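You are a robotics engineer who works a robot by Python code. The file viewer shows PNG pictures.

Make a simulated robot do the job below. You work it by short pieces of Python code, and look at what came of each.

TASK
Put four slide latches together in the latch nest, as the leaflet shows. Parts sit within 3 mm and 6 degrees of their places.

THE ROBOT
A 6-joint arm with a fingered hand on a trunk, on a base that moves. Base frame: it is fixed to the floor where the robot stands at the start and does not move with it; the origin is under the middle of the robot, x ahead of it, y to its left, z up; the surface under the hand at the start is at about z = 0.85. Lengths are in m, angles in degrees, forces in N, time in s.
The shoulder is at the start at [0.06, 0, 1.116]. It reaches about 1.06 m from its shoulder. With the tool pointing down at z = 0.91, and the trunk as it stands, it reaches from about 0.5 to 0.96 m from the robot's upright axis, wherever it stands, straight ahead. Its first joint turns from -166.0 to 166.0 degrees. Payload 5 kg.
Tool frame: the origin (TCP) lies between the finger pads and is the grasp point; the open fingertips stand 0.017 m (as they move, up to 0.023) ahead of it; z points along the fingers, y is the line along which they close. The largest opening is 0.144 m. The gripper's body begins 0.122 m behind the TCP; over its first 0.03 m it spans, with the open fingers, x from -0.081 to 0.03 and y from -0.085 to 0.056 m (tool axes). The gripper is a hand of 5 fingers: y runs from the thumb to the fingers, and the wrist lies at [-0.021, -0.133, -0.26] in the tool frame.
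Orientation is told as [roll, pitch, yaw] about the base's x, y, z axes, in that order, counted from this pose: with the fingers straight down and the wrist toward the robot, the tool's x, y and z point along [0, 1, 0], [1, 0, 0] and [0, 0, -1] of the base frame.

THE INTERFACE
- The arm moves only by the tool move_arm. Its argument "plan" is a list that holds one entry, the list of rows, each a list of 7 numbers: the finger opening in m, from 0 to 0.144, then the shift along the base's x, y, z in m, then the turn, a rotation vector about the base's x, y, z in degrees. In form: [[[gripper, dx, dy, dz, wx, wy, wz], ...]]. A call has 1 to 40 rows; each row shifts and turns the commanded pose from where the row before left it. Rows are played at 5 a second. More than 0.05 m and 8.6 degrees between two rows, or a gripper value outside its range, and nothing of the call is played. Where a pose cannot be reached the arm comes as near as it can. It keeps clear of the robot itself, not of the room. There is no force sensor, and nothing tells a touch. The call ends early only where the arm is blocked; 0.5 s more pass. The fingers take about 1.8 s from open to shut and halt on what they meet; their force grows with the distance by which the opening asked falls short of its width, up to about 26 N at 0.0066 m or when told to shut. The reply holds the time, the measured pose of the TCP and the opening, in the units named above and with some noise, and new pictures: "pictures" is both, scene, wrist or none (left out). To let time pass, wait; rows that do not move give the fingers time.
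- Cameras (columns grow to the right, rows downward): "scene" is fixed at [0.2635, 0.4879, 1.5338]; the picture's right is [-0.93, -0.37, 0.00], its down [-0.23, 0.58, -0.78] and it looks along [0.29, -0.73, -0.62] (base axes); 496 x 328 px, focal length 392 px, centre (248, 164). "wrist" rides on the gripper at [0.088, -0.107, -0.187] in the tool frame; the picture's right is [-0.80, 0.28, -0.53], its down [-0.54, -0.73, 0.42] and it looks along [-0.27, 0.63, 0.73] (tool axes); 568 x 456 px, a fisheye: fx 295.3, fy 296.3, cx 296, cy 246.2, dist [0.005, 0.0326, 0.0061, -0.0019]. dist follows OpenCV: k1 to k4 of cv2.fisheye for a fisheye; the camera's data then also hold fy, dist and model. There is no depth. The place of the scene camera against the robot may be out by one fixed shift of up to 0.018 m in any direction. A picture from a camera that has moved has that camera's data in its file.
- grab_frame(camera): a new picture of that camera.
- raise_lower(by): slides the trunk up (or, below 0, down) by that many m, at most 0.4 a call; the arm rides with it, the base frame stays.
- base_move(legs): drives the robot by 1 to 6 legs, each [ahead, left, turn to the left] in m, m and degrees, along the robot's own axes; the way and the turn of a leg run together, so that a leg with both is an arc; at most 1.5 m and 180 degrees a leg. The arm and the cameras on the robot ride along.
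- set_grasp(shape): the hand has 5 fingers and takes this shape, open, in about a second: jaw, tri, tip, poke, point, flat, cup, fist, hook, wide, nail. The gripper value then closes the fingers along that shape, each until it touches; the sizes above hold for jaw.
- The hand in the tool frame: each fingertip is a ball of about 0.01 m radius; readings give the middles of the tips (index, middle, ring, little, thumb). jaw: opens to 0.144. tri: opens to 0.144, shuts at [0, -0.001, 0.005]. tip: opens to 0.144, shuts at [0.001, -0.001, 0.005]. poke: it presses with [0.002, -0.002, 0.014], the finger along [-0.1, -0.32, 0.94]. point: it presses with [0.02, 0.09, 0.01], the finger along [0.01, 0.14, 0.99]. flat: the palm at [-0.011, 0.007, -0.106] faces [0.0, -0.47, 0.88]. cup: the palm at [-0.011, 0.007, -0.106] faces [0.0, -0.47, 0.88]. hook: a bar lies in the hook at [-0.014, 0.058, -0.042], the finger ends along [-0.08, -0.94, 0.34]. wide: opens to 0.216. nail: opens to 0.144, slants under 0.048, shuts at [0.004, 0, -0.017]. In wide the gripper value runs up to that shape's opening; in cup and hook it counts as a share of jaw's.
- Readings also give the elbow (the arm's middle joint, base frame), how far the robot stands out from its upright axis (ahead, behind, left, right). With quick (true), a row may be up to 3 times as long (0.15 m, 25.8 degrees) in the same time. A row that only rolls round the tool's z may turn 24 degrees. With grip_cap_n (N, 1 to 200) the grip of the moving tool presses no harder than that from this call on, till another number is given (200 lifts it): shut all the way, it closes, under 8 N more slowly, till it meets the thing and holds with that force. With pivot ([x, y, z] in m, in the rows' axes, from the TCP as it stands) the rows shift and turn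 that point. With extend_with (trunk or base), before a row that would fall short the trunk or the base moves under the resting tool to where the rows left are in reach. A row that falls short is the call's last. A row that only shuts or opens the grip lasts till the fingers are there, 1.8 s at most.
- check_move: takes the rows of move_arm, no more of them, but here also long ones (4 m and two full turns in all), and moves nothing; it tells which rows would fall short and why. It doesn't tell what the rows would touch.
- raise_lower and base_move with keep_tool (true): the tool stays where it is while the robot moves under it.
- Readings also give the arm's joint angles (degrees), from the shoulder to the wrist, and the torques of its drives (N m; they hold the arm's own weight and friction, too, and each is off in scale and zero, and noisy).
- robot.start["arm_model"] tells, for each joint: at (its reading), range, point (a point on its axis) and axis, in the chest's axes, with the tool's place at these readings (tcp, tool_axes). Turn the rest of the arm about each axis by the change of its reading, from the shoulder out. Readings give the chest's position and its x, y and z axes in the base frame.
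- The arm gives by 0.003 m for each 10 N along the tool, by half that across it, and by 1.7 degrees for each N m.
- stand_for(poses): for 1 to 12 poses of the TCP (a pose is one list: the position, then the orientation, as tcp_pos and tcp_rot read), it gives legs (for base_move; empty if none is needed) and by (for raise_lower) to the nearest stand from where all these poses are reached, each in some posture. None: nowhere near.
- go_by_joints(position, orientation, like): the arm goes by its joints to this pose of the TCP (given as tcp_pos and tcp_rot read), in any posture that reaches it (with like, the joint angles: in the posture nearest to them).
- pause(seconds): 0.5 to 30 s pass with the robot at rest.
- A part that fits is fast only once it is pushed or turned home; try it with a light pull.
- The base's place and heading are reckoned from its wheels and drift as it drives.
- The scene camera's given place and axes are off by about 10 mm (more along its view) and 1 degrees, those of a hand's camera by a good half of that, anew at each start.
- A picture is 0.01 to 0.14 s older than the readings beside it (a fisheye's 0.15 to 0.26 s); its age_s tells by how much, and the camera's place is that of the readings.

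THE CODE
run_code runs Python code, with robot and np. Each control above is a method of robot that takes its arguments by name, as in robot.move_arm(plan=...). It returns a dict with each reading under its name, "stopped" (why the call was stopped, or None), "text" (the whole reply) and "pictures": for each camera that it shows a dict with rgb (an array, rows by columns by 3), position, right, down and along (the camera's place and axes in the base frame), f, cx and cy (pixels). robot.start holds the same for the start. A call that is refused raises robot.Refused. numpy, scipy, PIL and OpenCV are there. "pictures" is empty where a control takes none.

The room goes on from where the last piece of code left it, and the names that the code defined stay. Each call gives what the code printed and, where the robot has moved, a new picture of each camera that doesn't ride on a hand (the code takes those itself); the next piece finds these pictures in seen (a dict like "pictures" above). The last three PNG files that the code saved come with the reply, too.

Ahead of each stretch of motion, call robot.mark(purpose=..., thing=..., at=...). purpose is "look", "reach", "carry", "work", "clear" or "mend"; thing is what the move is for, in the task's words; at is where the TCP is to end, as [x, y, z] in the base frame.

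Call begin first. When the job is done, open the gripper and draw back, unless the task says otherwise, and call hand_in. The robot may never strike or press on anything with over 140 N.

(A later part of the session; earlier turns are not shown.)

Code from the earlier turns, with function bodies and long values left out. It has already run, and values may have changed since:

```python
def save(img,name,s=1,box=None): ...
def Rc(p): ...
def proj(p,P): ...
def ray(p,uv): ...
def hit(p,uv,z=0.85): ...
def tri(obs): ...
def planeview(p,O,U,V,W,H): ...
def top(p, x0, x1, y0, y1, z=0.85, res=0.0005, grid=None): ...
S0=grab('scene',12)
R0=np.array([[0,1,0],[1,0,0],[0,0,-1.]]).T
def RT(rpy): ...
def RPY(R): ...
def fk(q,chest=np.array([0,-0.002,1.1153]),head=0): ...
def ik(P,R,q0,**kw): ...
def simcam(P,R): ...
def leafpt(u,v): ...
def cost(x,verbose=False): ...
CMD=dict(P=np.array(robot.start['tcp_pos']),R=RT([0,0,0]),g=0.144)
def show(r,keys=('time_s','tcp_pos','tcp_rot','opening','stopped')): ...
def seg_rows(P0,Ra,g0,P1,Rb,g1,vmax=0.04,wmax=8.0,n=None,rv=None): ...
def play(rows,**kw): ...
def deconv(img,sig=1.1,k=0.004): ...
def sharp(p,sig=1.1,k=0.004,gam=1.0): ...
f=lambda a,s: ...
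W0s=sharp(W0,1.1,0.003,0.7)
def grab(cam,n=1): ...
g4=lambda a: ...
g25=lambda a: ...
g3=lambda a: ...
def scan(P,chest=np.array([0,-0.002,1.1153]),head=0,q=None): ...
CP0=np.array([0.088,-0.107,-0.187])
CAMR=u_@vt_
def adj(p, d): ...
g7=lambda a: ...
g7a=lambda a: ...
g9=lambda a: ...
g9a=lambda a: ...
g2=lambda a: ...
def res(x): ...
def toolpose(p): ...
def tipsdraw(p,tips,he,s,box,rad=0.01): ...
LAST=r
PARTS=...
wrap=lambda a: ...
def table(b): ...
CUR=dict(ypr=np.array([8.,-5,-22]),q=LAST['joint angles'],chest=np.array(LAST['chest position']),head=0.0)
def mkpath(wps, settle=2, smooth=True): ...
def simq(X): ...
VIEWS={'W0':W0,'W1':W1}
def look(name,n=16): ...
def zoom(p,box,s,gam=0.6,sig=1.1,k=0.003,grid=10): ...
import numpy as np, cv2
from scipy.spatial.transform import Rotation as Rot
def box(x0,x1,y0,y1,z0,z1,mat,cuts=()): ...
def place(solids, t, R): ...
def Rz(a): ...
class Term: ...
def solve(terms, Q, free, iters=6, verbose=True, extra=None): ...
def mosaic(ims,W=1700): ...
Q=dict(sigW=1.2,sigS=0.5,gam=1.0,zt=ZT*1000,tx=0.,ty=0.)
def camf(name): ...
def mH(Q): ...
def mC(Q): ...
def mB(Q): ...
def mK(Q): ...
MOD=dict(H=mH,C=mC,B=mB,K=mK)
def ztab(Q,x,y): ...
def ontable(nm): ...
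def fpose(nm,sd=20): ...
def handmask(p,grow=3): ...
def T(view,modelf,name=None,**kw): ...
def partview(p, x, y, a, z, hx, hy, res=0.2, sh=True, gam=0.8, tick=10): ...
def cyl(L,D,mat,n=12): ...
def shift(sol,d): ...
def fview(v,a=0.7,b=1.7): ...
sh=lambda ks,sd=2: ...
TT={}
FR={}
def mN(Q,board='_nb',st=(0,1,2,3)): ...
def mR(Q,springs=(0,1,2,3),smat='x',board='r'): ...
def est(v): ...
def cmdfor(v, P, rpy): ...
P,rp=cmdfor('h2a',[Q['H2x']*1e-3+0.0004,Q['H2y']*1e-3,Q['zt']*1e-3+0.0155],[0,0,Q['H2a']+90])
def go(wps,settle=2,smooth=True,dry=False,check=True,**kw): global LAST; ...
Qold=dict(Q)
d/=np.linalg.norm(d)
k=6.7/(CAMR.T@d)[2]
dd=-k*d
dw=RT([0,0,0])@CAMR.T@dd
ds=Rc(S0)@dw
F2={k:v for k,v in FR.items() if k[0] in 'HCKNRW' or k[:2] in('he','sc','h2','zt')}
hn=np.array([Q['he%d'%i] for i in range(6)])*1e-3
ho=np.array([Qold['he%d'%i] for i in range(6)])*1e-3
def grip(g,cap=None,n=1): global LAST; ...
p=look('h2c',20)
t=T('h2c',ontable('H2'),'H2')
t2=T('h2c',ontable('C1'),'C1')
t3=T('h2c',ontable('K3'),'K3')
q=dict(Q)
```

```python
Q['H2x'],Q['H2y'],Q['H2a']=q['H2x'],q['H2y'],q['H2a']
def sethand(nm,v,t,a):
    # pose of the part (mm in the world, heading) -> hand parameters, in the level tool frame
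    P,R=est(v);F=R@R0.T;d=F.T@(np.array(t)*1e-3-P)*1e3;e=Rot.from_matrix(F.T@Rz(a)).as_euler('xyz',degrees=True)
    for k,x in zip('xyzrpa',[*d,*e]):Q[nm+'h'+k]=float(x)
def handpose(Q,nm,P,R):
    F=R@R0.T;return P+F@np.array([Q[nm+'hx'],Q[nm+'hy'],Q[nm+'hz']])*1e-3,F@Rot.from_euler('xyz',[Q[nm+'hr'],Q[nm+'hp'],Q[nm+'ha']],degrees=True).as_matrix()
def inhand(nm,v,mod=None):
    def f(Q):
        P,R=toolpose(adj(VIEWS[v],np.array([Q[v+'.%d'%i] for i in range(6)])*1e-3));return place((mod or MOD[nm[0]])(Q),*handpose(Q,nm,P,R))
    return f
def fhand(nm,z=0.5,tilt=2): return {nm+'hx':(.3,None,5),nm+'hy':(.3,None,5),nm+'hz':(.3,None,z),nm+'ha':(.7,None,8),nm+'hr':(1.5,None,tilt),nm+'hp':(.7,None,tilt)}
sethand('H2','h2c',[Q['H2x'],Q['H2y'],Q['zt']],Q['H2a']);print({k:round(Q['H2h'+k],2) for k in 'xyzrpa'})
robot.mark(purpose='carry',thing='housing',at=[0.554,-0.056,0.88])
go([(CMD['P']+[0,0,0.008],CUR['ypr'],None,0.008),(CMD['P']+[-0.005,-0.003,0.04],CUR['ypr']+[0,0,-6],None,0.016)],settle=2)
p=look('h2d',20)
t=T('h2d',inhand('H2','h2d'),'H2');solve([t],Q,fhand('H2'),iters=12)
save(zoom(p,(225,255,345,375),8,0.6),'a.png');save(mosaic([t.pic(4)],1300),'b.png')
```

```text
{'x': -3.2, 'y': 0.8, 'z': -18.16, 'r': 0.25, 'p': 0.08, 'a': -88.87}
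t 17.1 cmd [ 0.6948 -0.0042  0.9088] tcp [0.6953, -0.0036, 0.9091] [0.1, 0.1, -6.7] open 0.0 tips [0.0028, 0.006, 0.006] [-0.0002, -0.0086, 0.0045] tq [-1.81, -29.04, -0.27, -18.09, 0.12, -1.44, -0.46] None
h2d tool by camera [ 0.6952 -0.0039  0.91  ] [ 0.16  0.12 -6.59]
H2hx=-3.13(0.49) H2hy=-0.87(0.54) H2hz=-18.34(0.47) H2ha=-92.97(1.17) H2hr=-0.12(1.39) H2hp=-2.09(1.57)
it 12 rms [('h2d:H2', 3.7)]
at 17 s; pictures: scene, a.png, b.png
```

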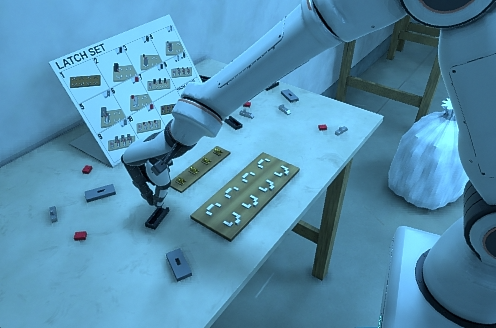

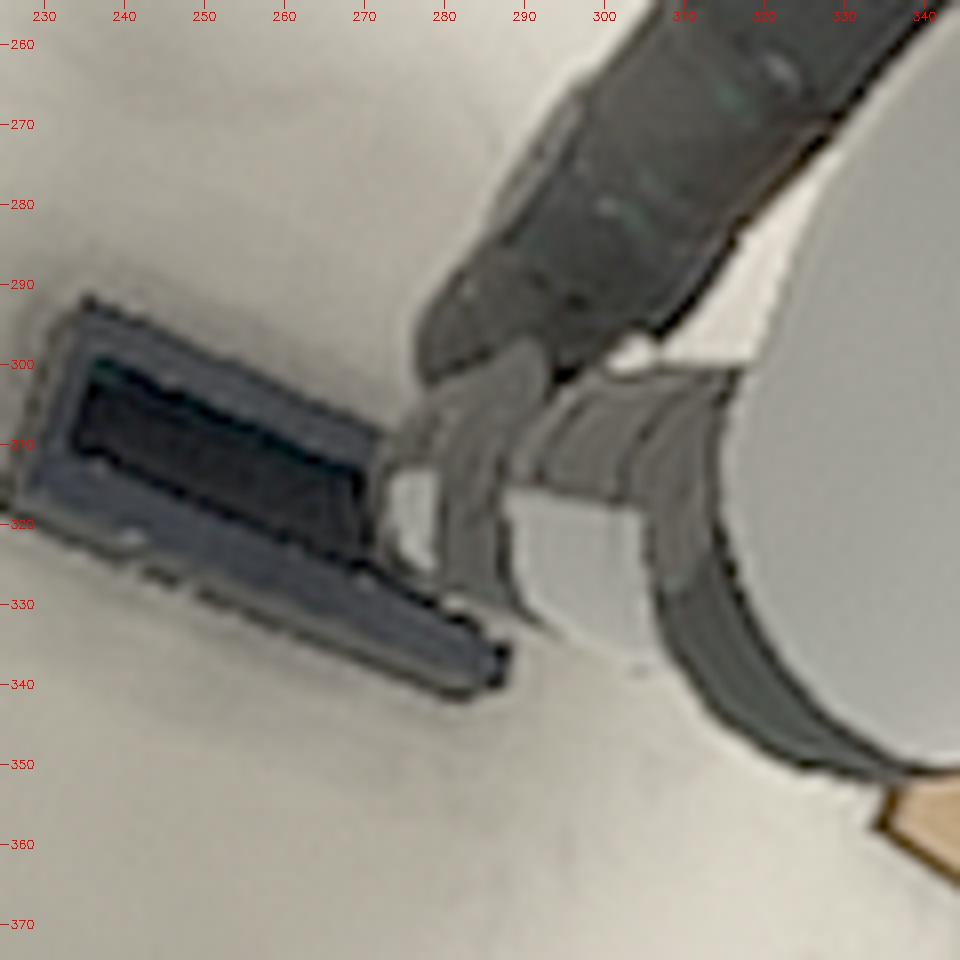

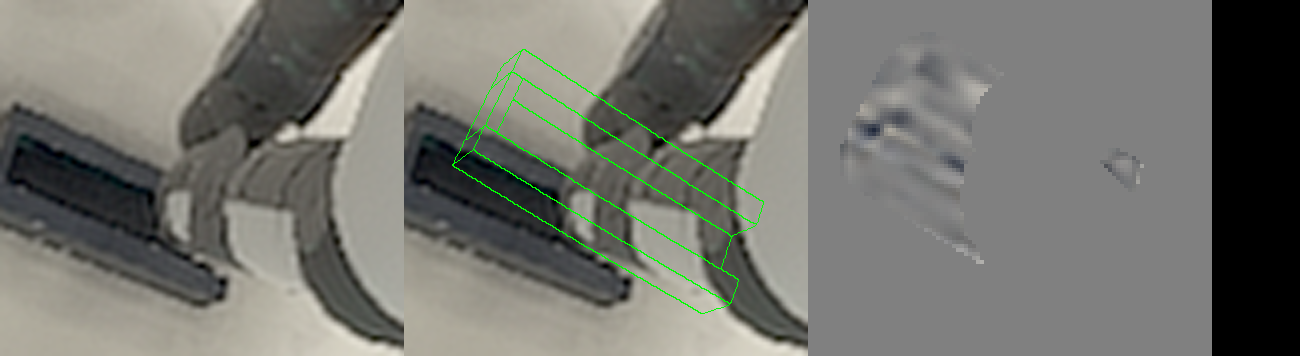

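```python
t=T('h2d',ontable('H2'),'H2');t2=T('h2d',ontable('C1'),'C1');t3=T('h2d',ontable('K3'),'K3')
solve([t2,t3],Q,fview('h2d',1.2,2),iters=8);print(est('h2d')[0],RPY(est('h2d')[1]))
solve([t],Q,fpose('H2'),iters=12)
robot.mark(purpose='mend',thing='housing',at=[0.699,0.0,0.895])
r=robot.set_grasp(shape='nail');print(r['opening'],r['fingertips'],r['tcp_pos']);CMD['g']=0.144
go([((0.699,0.0,0.895),(0,0,Q['H2a']+90),0.040,0.005)],settle=4)
print(LAST['text'])
p=look('h2e',20)
save(zoom(p,(205,225,365,385),6,0.6),'a.png')
S=grab('scene',10);save(zoom(S,(105,150,195,240),8,0.7,sig=0),'b.png')
```

```text
h2d.0=0.96(0.14) h2d.1=-0.44(0.11) h2d.2=0.50(0.11) h2d.3=1.61(0.39) h2d.4=1.86(0.46) h2d.5=-1.64(0.38)
it 8 rms [('h2d:C1', 2.2), ('h2d:K3', 3.3)]
[ 0.69555084 -0.00443358  0.91000189] [ 0.26635265  0.22809831 -6.66502709]
H2x=700.04(0.16) H2y=0.84(0.22) H2a=-90.07(0.45)
it 8 rms [('h2d:H2', 2.6)]
0.1358 [[0.0004, 0.0742, 0.0063], [-0.0124, -0.0058, -0.0695], [-0.0348, -0.0105, -0.0805], [-0.0521, -0.0107, -0.0917], [-0.0003, -0.0766, 0.0047]] [0.6954, -0.0036, 0.909]
t 20.9 cmd [0.699 0.    0.895] tcp [0.6987, 0.0019, 0.8951] [0.0, 0.1, -0.1] open 0.0398 tips [0.0024, 0.029, -0.0154] [0.0023, -0.0314, -0.0181] tq [-1.79, -29.74, -0.57, -17.89, 0.19, -1.52, -0.52] None
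time_s: 20.9
tcp_pos: [0.6987, 0.0019, 0.8951]
tcp_rot: [0.0, 0.1, -0.1]
opening: 0.0398
shape: nail
fingertips: [[0.0024, 0.029, -0.0154], [-0.0119, -0.0061, -0.0671], [-0.0348, -0.0105, -0.0788], [-0.0523, -0.0102, -0.0878], [0.0023, -0.0314, -0.0181]]
joint angles: [2.2, 25.4, 0.0, 109.6, 5.9, 9.4, -12.2]
joint torques: [-1.79, -29.74, -0.57, -17.89, 0.19, -1.52, -0.52]
elbow: [0.2463, -0.0061, 1.42]
joints allow a turn about the tool's z of: [0.0, 0.0]
trunk travel left (down, up): [-0.525, 0.065]
robot x, y, heading: [-0.0004, -0.0004, 0.0]
stands out: [0.786, 0.319, 0.319, 0.319]
chest position: [0.0015, 0.0012, 1.1154]
chest axes: [[1.0, 0.0, -0.0013], [0.0, 1.0, -0.0003], [0.0013, 0.0003, 1.0]]
h2e tool by camera [0.7002 0.0024 0.8966] [-0.09  0.04 -0.17]
at 21 s; pictures: scene, a.png, b.png
```

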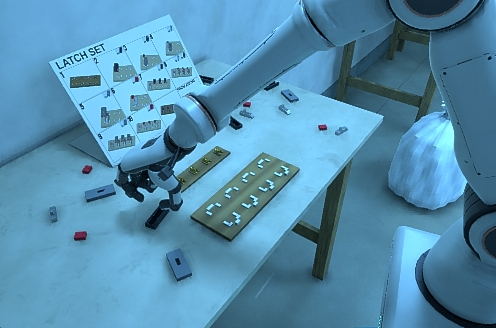

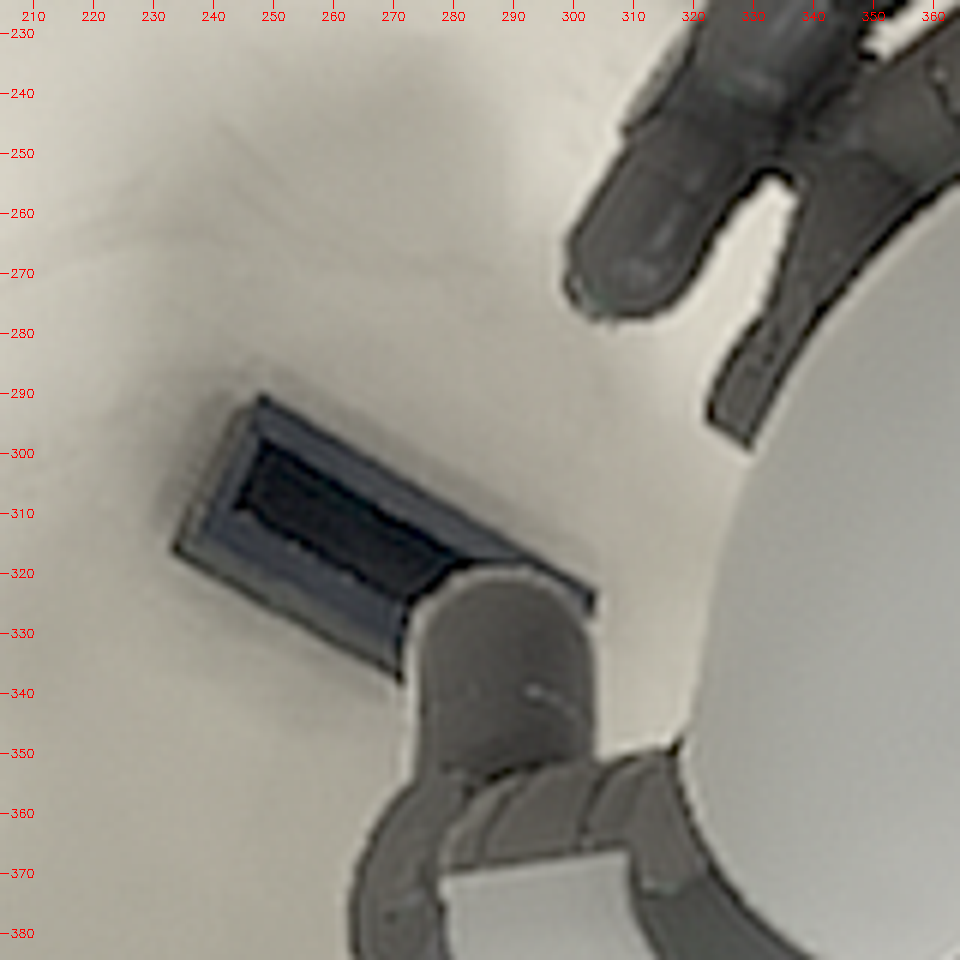

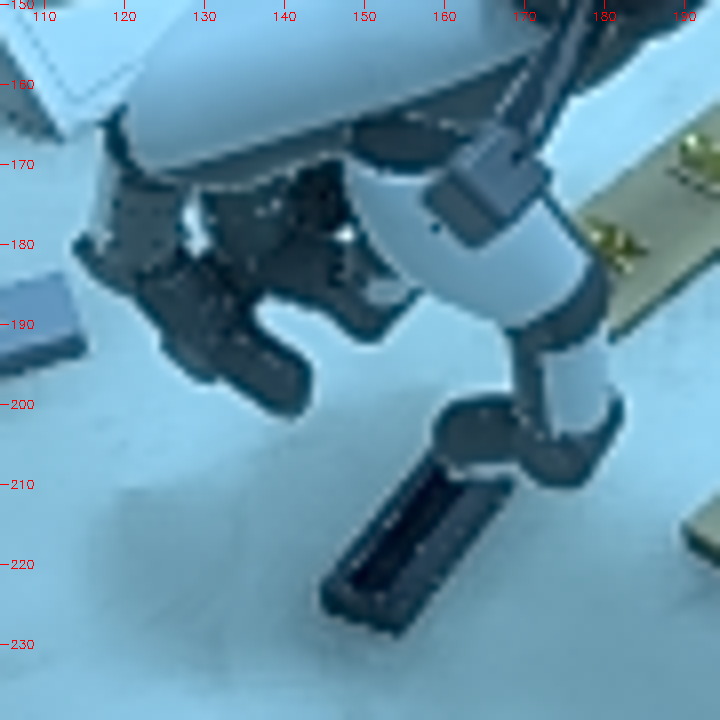

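```python
t=T('h2e',ontable('H2'),'H2');t2=T('h2e',ontable('C1'),'C1');t3=T('h2e',ontable('K3'),'K3')
solve([t2,t3],Q,fview('h2e',1.2,2),iters=8);P,R=est('h2e');print(P,RPY(R))
cw=camf('h2e')(Q);cs=camf('S0')(Q)
for nm,a,b in [('thumb tip',(289,334),(163.2,203.8)),('thumb knuckle',(279,378),(175.5,205)),('index tip',(309,267),(139.5,197.5)),('index dip',(323,238),(130,191))]:
    X,e=tri([(cw,np.array(a,float)),(cs,np.array(b,float))]);print(nm,np.round(R.T@(X-P)*1000,1),e)
S=grab('scene',40);im=zoom(S,(110,175,190,220),16,0.7,sig=0);im2=im.copy()
for j in(0,4):
    X=P+R@np.array(LAST['fingertips'][j]);uv=proj(cs,X);rad=0.01*392/np.linalg.norm(X-cs['position']);cv2.circle(im2,tuple(((uv-[110,175]+.5)*16).astype(int).tolist()),int(rad*16),(255,0,0),1)
save(im2,'a.png')
hn=np.array([Q['he%d'%i] for i in range(6)])*1e-3
p=VIEWS['h2e'];save(tipsdraw(sharp(p,1.1,.003,.6),[p['read']['fingertips'][j] for j in(0,4)],[(hn,(255,0,0))],5,(230,200,370,420)),'b.png')
```

```text
h2e.0=0.00(0.11) h2e.1=0.79(0.06) h2e.2=0.39(0.07) h2e.3=2.63(0.28) h2e.4=-0.08(0.37) h2e.5=1.40(0.37)
it 8 rms [('h2e:C1', 2.2), ('h2e:K3', 3.4)]
[0.69939348 0.00148828 0.89584806] [-0.18878986  0.17620559 -0.1934044 ]
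thumb tip [  5.  -34.5 -21. ] [array([-0.4,  0.5]), array([-0.2, -0.1])]
thumb knuckle [  7.4 -68.7 -32.4] [array([-0.5, -0.1]), array([ 0. , -0.1])]
index tip [  6.5  25.2 -20.1] [array([-0.5, -0.1]), array([ 0. , -0.1])]
index dip [ 10.8  43.5 -37.5] [array([-0.5, -0.1]), array([ 0. , -0.2])]
at 21 s; pictures: a.png, b.png
```

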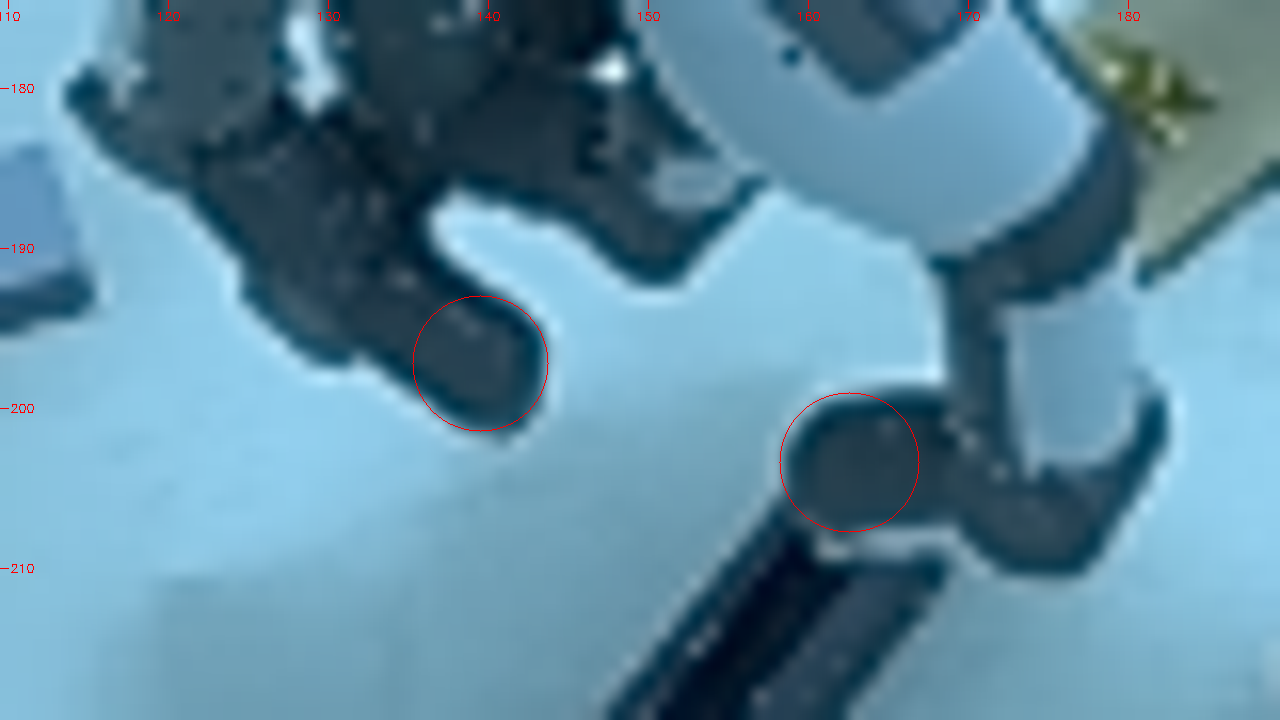

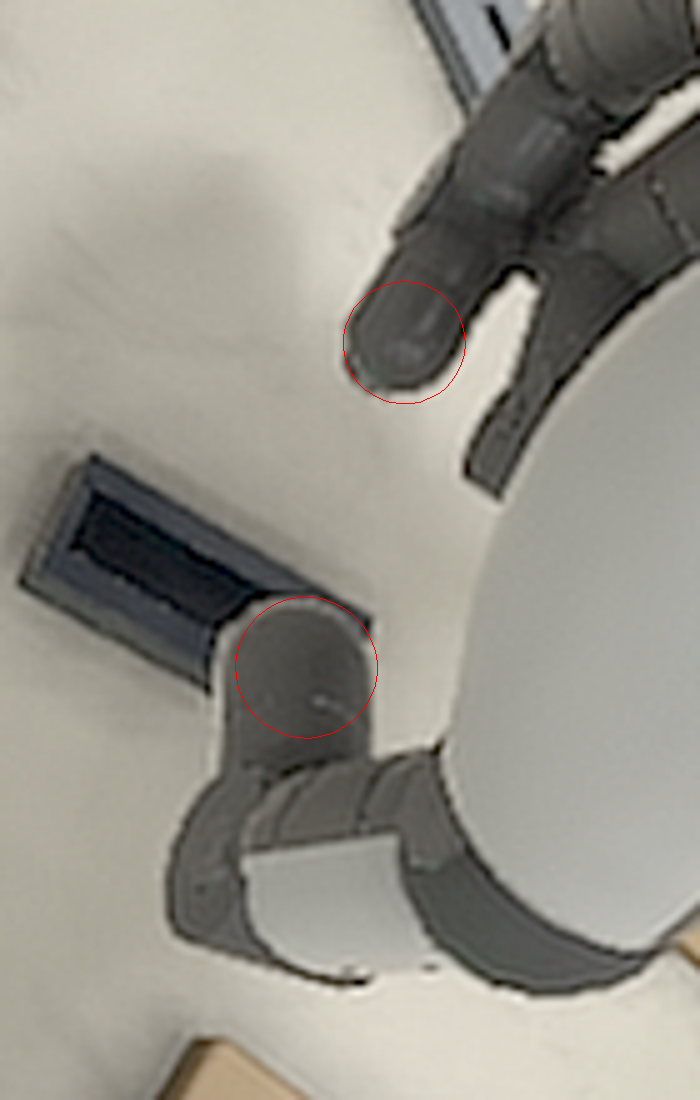

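```python
def shift_he(dtool):
    # move the camera in the tool frame (mm) and carry the world along (valid for views at yaw near 0)
    dd=CAMR@np.array(dtool)
    for i in range(3):Q['he%d'%i]+=dd[i]
    dw=RT([0,0,0])@np.array(dtool);Q['zt']+=dw[2]
    for nm in list(PARTS)+['N','R']:Q[nm+'x']+=dw[0];Q[nm+'y']+=dw[1]
    ds=Rc(S0)@dw
    for i in range(3):Q['sc%d'%i]+=ds[i]
shift_he(np.array([-2.85,3.46,6.7])*3.09/6.7)
def handmask(p,grow=2):
    m=np.zeros((456,568),np.uint8);rd=p.get('read',robot.start);P,R=toolpose(p);c=adj(p,np.array([Q['he%d'%i] for i in range(6)])*1e-3)
    nail=rd['shape']=='nail' and rd['fingertips'][4][2]<-0.005
    cv2.fillPoly(m,[np.array([(568,250),(480,205),(420,168),(392,160),(375,165),(366,178),(345,235),(330,262),(321,292),(322,300),(314,325),(311,338),(305,372),(320,384),(338,389),(352,385),(436,320),(470,388),(500,417),(533,428),(535,456),(568,456)],np.int32)],1)
    def chain(pts):
        for (a,ra),(b,rb) in zip(pts[:-1],pts[1:]):
            for t in np.linspace(0,1,14):cv2.circle(m,tuple(np.round(np.array(a)+(np.array(b)-np.array(a))*t).astype(int).tolist()),int(round(ra+(rb-ra)*t)),1,-1)
    ui,ut=[proj(c,P+R@np.array(rd['fingertips'][j])) for j in(0,4)]
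    if nail:
        chain([(ui,12),(ui+[12,-28],14),(ui+[30,-62],18),((372,185),22)]);chain([(ut,15),(ut+[-3,22],16),(ut+[-6,44],19),((330,385),30)])
    else:
        chain([(ui,12),(ui+[16,-26],14),((372,205),24)]);chain([(ut,14),(ut+[6,10],15),(ut+[25,10],24),((322,345),30)])
    if rd['shape']=='jaw': cv2.fillPoly(m,[np.array([(295,225),(335,185),(375,165),(400,260),(340,265),(315,250)],np.int32)],1)
    m=cv2.dilate(m,np.ones((2*grow+1,)*2,np.uint8));v,u=np.mgrid[:456,:568]
    return (m>0)|(np.hypot(u-296,v-246)>335)
t=T('h2e',ontable('H2'),'H2');solve([t],Q,fpose('H2'),iters=10)
def graspP(nm,yaw,z,mid=(0.0024,-0.0012),dx=0.):
    R=RT([0,0,yaw]);P=np.array([Q[nm+'x'],Q[nm+'y'],0])*1e-3+Rz(Q[nm+'a'])[:,0]*dx*1e-3-R@np.array([mid[0],mid[1],0]);P[2]=z;return P
yaw=Q['H2a']+90;P,rp=cmdfor('h2e',graspP('H2',yaw,0.8475),[0,0,yaw]);print(P,rp)
robot.mark(purpose='mend',thing='housing',at=[float(v) for v in P])
go([(P+[0,0,0.012],rp,None,0.015),(P,rp,None,0.005)],settle=3)
p=look('h2f',20)
t=T('h2f',ontable('H2'),'H2');t2=T('h2f',ontable('C1'),'C1');t3=T('h2f',ontable('K3'),'K3')
solve([t,t2,t3],Q,fview('h2f',1.2,2),iters=8);print(est('h2f')[0],RPY(est('h2f')[1]))
save(zoom(p,(225,235,365,385),6,0.6),'a.png')
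```

```text
H2x=701.47(0.10) H2y=-0.69(0.20) H2a=-90.18(0.27)
it 4 rms [('h2e:H2', 4.0)]
[ 0.70227319 -0.00457946  0.84665194] [ 0.18878986 -0.17620559 -0.05645785]
t 23.2 cmd [ 0.7023 -0.0046  0.8467] tcp [0.7025, -0.0028, 0.8479] [-0.1, -0.2, -0.1] open 0.0401 tips [0.0029, 0.0306, -0.0163] [0.0017, -0.0313, -0.0175] tq [-1.51, -30.82, -0.54, -17.37, 0.17, -1.1, -0.45] None
h2f tool by camera [ 0.7044 -0.0034  0.8501] [-0.08 -0.05 -0.12]
h2f.0=-1.24(0.09) h2f.1=0.33(0.06) h2f.2=-0.21(0.05) h2f.3=3.60(0.28) h2f.4=-0.25(0.34) h2f.5=1.53(0.32)
it 8 rms [('h2f:H2', 2.9), ('h2f:C1', 2.2), ('h2f:K3', 3.9)]
[ 0.70298497 -0.00301852  0.84931389] [-0.20026633  0.1300265  -0.17690546]
at 23 s; pictures: scene, a.png
```

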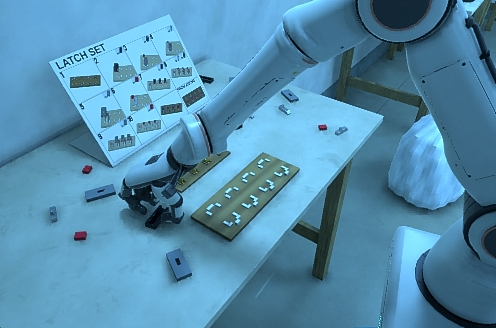

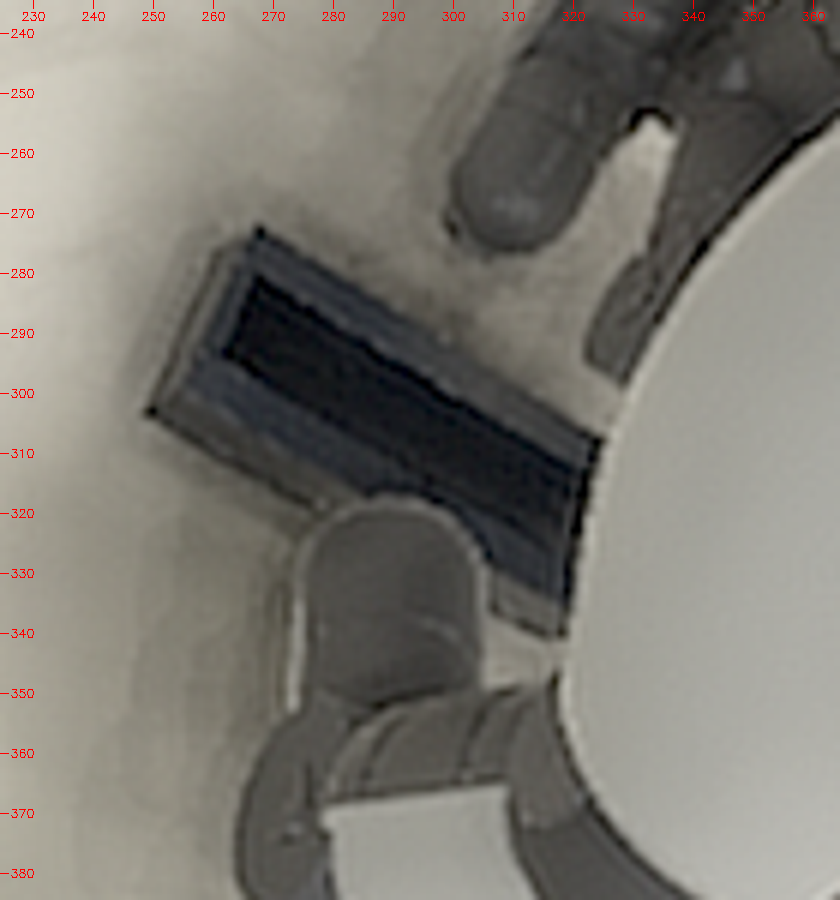

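```python
go([(CMD['P']+[-0.0005,0,-0.004],CUR['ypr'],None,0.002)],settle=2,smooth=False)
p=look('h2g',20)
t=T('h2g',ontable('H2'),'H2');t2=T('h2g',ontable('C1'),'C1');t3=T('h2g',ontable('K3'),'K3')
solve([t,t2,t3],Q,fview('h2g',1.2,2),iters=8);print(est('h2g')[0],RPY(est('h2g')[1]))
save(zoom(p,(225,235,365,385),6,0.6),'a.png')
```

```text
t 24.4 cmd [ 0.7018 -0.0046  0.8427] tcp [0.7018, -0.0024, 0.8448] [-0.1, -0.3, -0.1] open 0.0403 tips [0.0025, 0.0302, -0.0159] [0.0017, -0.0313, -0.0175] tq [-1.33, -28.98, -0.4, -16.41, 0.28, -0.77, -0.43] None
h2g tool by camera [ 0.7034 -0.0033  0.8464] [ 0.09 -0.11 -0.13]
h2g.0=-1.08(0.11) h2g.1=0.59(0.07) h2g.2=0.12(0.06) h2g.3=3.74(0.31) h2g.4=2.25(0.45) h2g.5=-0.73(0.36)
it 8 rms [('h2g:H2', 2.7), ('h2g:C1', 2.2), ('h2g:K3', 4.4)]
[ 0.70181097 -0.00272124  0.84493006] [ 0.14685044  0.12202373 -0.22052914]
at 24 s; pictures: scene, a.png
```

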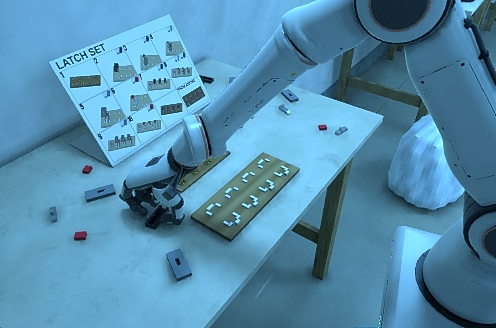

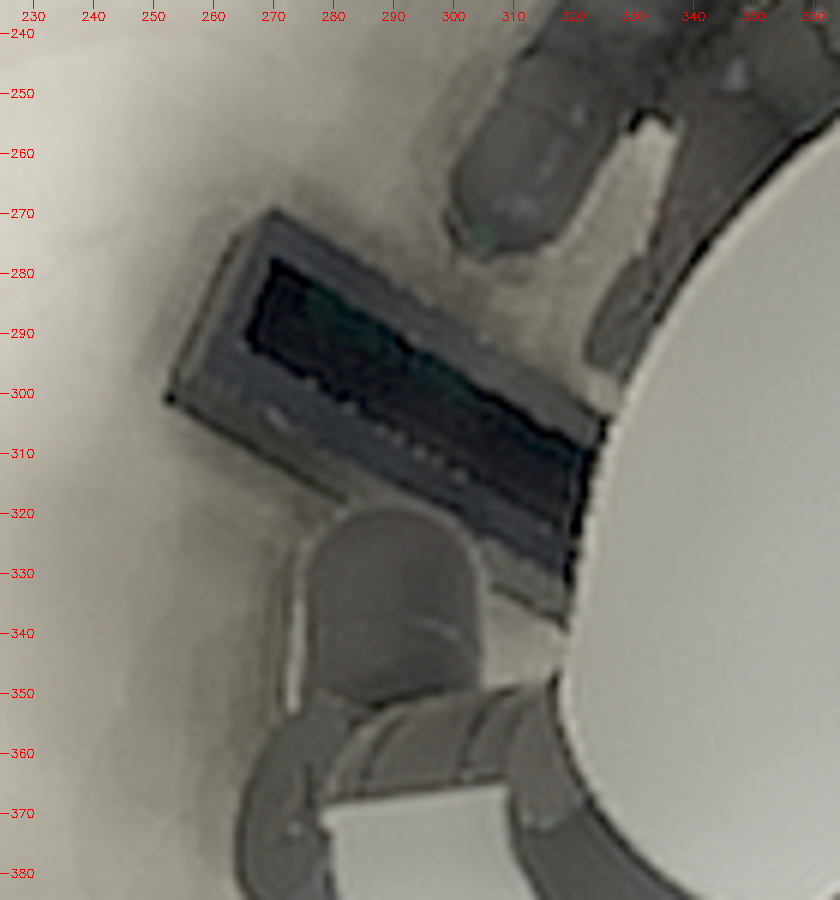

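```python
grip(0.0,8,1)
robot.mark(purpose='carry',thing='housing',at=[0.554,-0.056,0.856])
go([(CMD['P']+[0,0,0.016],CUR['ypr'],None,0.008),(CMD['P']+[-0.005,-0.003,0.04],CUR['ypr']+[0,0,-6],None,0.016)],settle=2)
p=look('h2h',20)
sethand('H2','h2g',[Q['H2x'],Q['H2y'],Q['zt']],Q['H2a']);print({k:round(Q['H2h'+k],2) for k in 'xyzrpa'})
t=T('h2h',inhand('H2','h2h'),'H2');solve([t],Q,fhand('H2',1,5),iters=15)
save(zoom(p,(225,245,345,365),8,0.6),'a.png');save(mosaic([t.pic(4)],1300),'b.png')
```

```text
t 26.1 tcp [0.7028, -0.0029, 0.8436] [-0.1, -0.2, -0.1] open 0.0221 tips [0.0043, 0.0193, -0.0162] [0.003, -0.0233, -0.018] tq [-1.04, -31.02, -0.38, -16.41, 0.23, -1.07, -0.47]
rows 8 err 0.0 max step [ 0.  2.  0.  1. 24.  1. 26.] min [  2.  26.   0. 109. -23.   3. -52.] max [  3.  32.   0. 111.  48.   7.  22.] end [  2.  26.   0. 111. -23.   7.  22.]
Traceback (most recent call last):
  File "code31", line 4, in <module>
    go([(CMD['P']+[0,0,0.016],CUR['ypr'],None,0.008),(CMD['P']+[-0.005,-0.003,0.04],CUR['ypr']+[0,0,-6],None,0.016)],settle=2)
    ~~^^^^^^^^^^^^^^^^^^^^^^^^^^^^^^^^^^^^^^^^^^^^^^^^^^^^^^^^^^^^^^^^^^^^^^^^^^^^^^^^^^^^^^^^^^^^^^^^^^^^^^^^^^^^^^^^^^^^^^^^
  File "code23", line 10, in go
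    raise RuntimeError('path not clean')
RuntimeError: path not clean
at 26 s; pictures: scene
```

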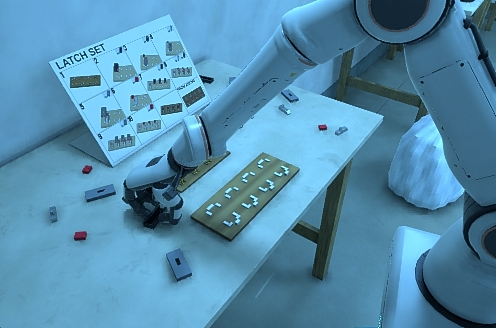

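```python
go([(CMD['P']+[0,0,0.016],CUR['ypr'],None,0.008),(CMD['P']+[0,0,0.05],CUR['ypr'],None,0.017)],settle=2)
p=look('h2h',20)
sethand('H2','h2g',[Q['H2x'],Q['H2y'],Q['zt']],Q['H2a']);print({k:round(Q['H2h'+k],2) for k in 'xyzrpa'})
t=T('h2h',inhand('H2','h2h'),'H2');solve([t],Q,fhand('H2',1,5),iters=15)
save(zoom(p,(225,245,345,365),8,0.6),'a.png');save(mosaic([t.pic(4)],1300),'b.png')
```

```text
t 27.8 cmd [ 0.7018 -0.0046  0.8927] tcp [0.7014, -0.0036, 0.8932] [-0.1, -0.3, -0.1] open 0.022 tips [0.0043, 0.0193, -0.0162] [0.003, -0.0233, -0.018] tq [-1.25, -30.54, -0.74, -17.8, 0.34, -1.35, -0.53] None
h2h tool by camera [ 0.7021 -0.0049  0.8949] [ 0.01 -0.16 -0.06]
{'x': -0.36, 'y': 2.05, 'z': 5.07, 'r': 0.12, 'p': -0.15, 'a': -89.96}
H2hx=-0.80(0.19) H2hy=3.03(0.15) H2hz=4.77(0.25) H2ha=-89.17(0.31) H2hr=-0.32(0.75) H2hp=1.22(0.47)
it 7 rms [('h2h:H2', 1.5)]
at 28 s; pictures: scene, a.png, b.png
```

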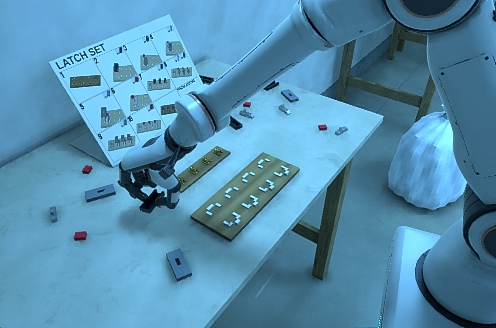

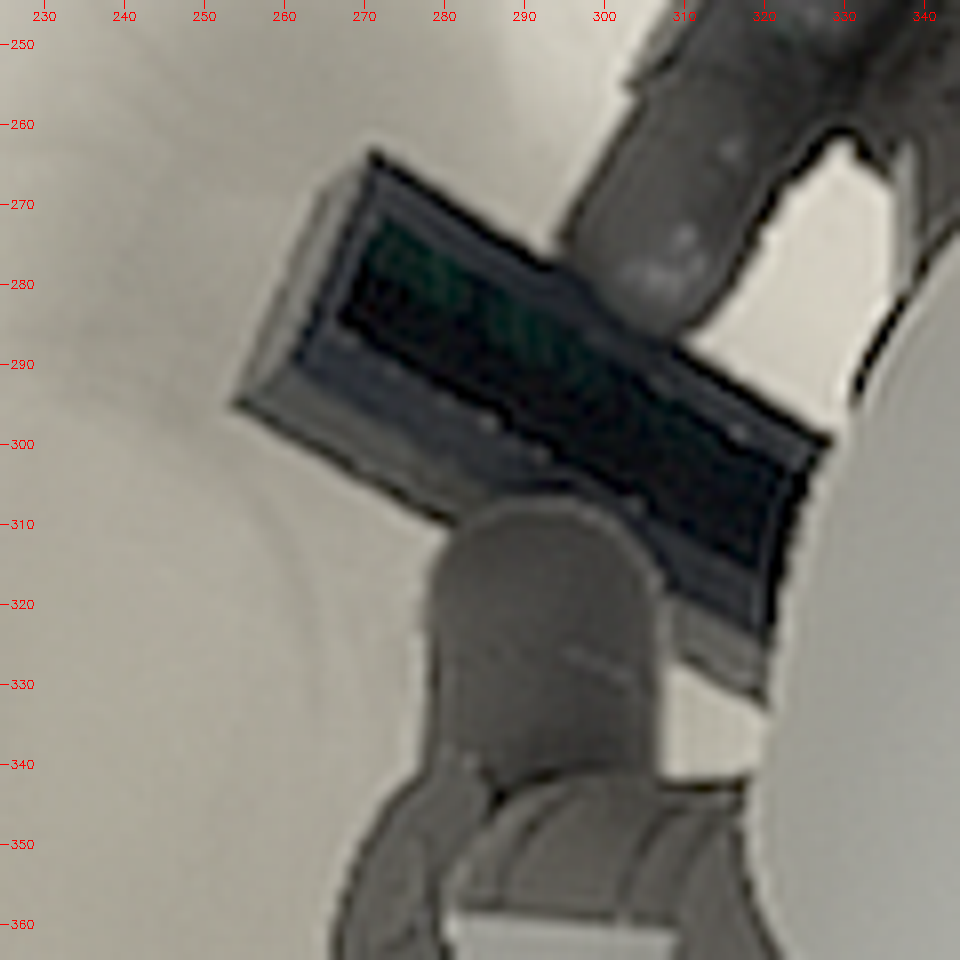

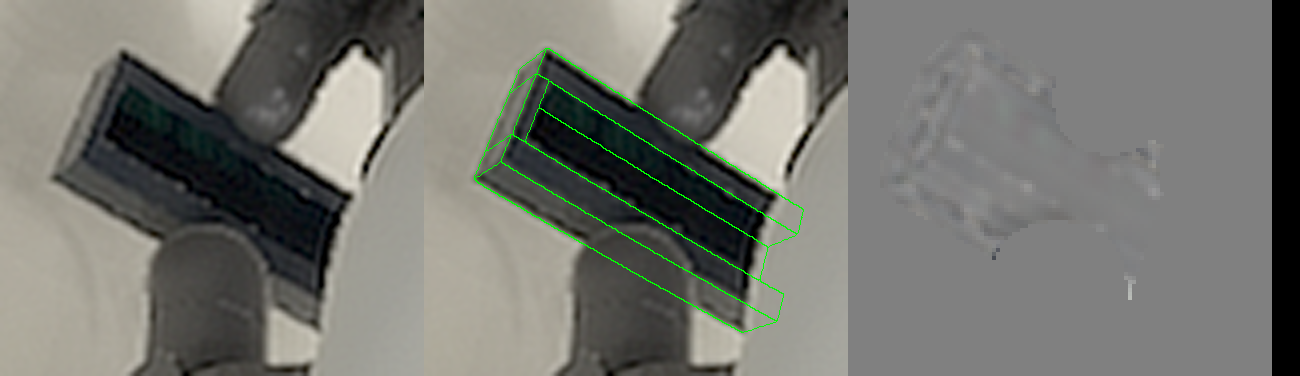

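```python
def station(i,x=0.,z=0.,y=0.):
    t=np.array([Q['Nx'],Q['Ny'],0])+Rz(Q['Na'])@np.array([x,(i-1.5)*Q['nP']+y,0]);t[2]=ztab(Q,t[0],t[1])+Q['nT']+z;return t*1e-3
def toolfor(nm,t,a,yaw0,level=True):
    # tool pose that puts the held part at t with heading a
    Rh=Rot.from_euler('xyz',[Q[nm+'hr'],Q[nm+'hp'],Q[nm+'ha']],degrees=True).as_matrix()
    F=Rz(a)@Rh.T if level else Rz(a-Q[nm+'ha'])
    e=Rot.from_matrix(F).as_euler('xyz',degrees=True);e[2]=yaw0+wrap(e[2]-yaw0)
    return np.array(t)-F@np.array([Q[nm+'hx'],Q[nm+'hy'],Q[nm+'hz']])*1e-3,e
P,rp=toolfor('H2',station(0,z=20),Q['Na'],-104,False);print(P,rp)
robot.mark(purpose='carry',thing='housing',at=[float(v) for v in P-[0,0,.02]])
wp=[((0.70,-0.004,0.925),(0,0,0),None,0.02),((0.68,-0.01,0.94),(0,0,-30),None,0.03),(P+[0,0,0.03],(0,0,-100),None,0.03),(P,rp,None,0.012)]
go(wp,dry=True)
go(wp,settle=3)
p=look('n1a',30);save(sharp(p,1.0,0.003,0.7)['rgb'],'a.png',2.2)
```

```text
[ 0.55254141 -0.0569115   0.87577112] [   0.            0.         -105.20518314]
rows 22 err 0.0 max step [ 2.  2.  0.  1. 21.  6. 25.] min [-10.  19.   0. 109. -66.   9. -20.] max [  3.  28.   0. 113.  13.  77. 115.] end [ -8.  28.   0. 109. -59.  77. 115.]
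rows 23 err 0.0 max step [ 2.  2.  0.  1. 21.  6. 25.] min [-10.  19.   0. 109. -66.   9. -20.] max [  3.  28.   0. 113.  13.  77. 115.] end [ -8.  28.   0. 109. -59.  77. 115.]
Traceback (most recent call last):
  File "code33", line 14, in <module>
    go(wp,settle=3)
    ~~^^^^^^^^^^^^^
  File "code23", line 10, in go
    raise RuntimeError('path not clean')
RuntimeError: path not clean
at 28 s; pictures: none, as the robot has not moved
```

```python
def rows_from(X,G):
    rows=[];Rp=CMD['R']
    for i in range(1,len(X)):
        R=RT(X[i,3:]);rows.append([float(G[i-1]),*map(float,X[i,:3]-X[i-1,:3]),*map(float,Rot.from_matrix(R@Rp.T).as_rotvec(degrees=True))]);Rp=R
    return rows
def go(wps,settle=2,smooth=True,dry=False,**kw):
    global LAST
    rows,X=mkpath(wps,settle,smooth);G=[r[0] for r in rows]
    Qj,e=simq(X);dq=np.abs(np.diff(Qj,axis=0)).max(1)
    if dq.max()>15 and dq.max()<60:
        X2=[X[0]];G2=[]
        for i,d in enumerate(dq):
            n=int(np.ceil(max(d,1e-3)/15))
            for j in range(n):X2.append(X[i]+(X[i+1]-X[i])*(j+1)/n);G2.append(G[i])
        X=np.array(X2);rows=rows_from(X,G2);Qj,e=simq(X)
    dq=np.abs(np.diff(Qj,axis=0)).max(0)
    if dry or e>0.001 or dq.max()>22:
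        print('rows',len(rows),'err',round(e,4),'max step',np.round(dq),'min',np.round(Qj.min(0)),'max',np.round(Qj.max(0)),'end',np.round(Qj[-1]))
        if dry: return
        raise RuntimeError('path not clean')
    r=play(rows,**kw);LAST=r;CUR['ypr']=X[-1,3:].copy();CUR['q']=r['joint angles'];CUR['chest']=np.array(r['chest position']);CUR['head']=r['robot x, y, heading'][2]
    print('t',r['time_s'],'cmd',np.round(CMD['P'],4),'tcp',r['tcp_pos'],r['tcp_rot'],'open',r['opening'],'tips',r['fingertips'][0],r['fingertips'][4],'tq',r['joint torques'],r['stopped'])
    return r
go(wp,settle=3)
p=look('n1a',30);save(sharp(p,1.0,0.003,0.7)['rgb'],'a.png',2.2)
```

```text
t 32.9 cmd [ 0.5525 -0.0569  0.8758] tcp [0.5527, -0.0552, 0.8768] [-0.3, 0.2, -104.9] open 0.0219 tips [0.0043, 0.0193, -0.0162] [0.003, -0.0233, -0.018] tq [-1.85, -27.89, -0.37, -13.69, -1.43, 1.17, -0.5] None
n1a tool by camera [ 0.5518 -0.0549  0.8781] [  -0.19    0.2  -105.07]
at 33 s; pictures: scene, a.png
```

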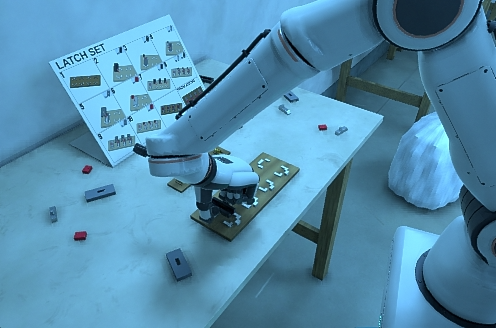

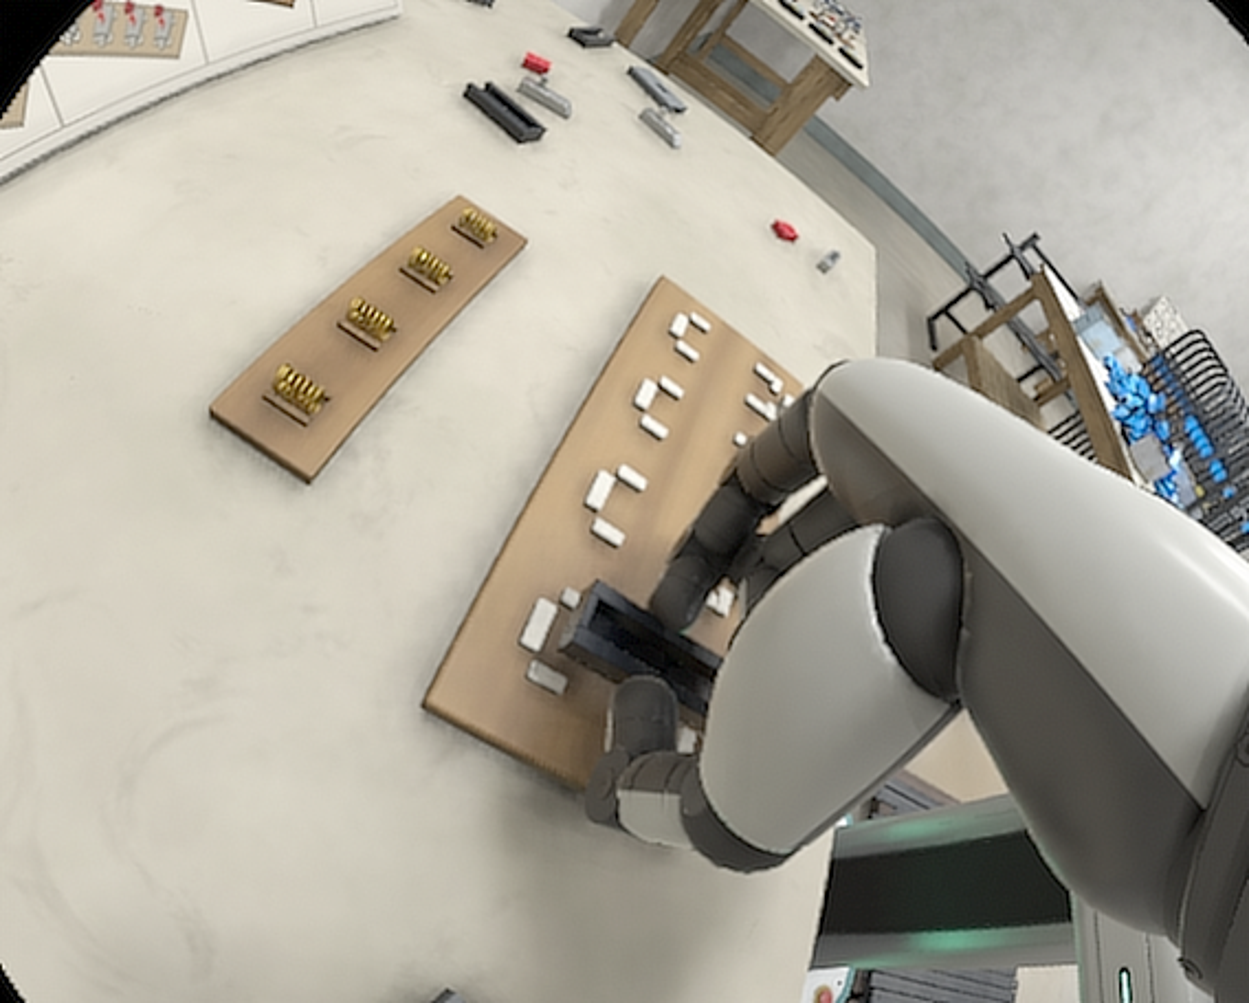

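```python
def asmat(sol,m): return [dict(s,mat=m) for s in sol]
def hm(v,extra=None):
    return handmask(VIEWS[v])
def occl(v,modelf,grow=3):
    cam=camf(v)(Q);m=np.zeros(VIEWS[v]['avg'].shape[:2],np.uint8)
    for s_ in modelf(Q):
        cv2.fillConvexPoly(m,cv2.convexHull(np.round(proj(cam,s_['V'])).astype(np.int32)),1)
    return cv2.dilate(m,np.ones((2*grow+1,)*2,np.uint8))>0
v='n1a';camf(v)
mk=handmask(VIEWS[v],4)|occl(v,inhand('H2',v))
mk[235:300,305:345]=True
TT[v,'N']=T(v,ontable('N'),'N',mask=mk,margin=4);TT[v,'R']=T(v,ontable('R'),'R',margin=4)
for nm in('H1','K2'):TT[v,nm]=T(v,ontable(nm),nm,margin=3)
solve([TT[v,k] for k in('N','R','H1','K2')],Q,fview(v,3,4),iters=14)
print(est(v)[0],RPY(est(v)[1]))
save(mosaic([TT[v,'N'].pic(2),TT[v,'R'].pic(3)],1500),'a.png')
```

```text
n1a.0=-1.58(0.07) n1a.1=0.69(0.06) n1a.2=-0.49(0.06) n1a.3=-3.35(0.22) n1a.4=-3.51(0.25) n1a.5=-0.58(0.18)
it 7 rms [('n1a:N', 7.6), ('n1a:R', 6.1), ('n1a:H1', 5.2), ('n1a:K2', 5.3)]
[ 0.55262671 -0.05468456  0.87796167] [-2.57421889e-01 -7.31559891e-02 -1.05076984e+02]
at 33 s; pictures: a.png
```

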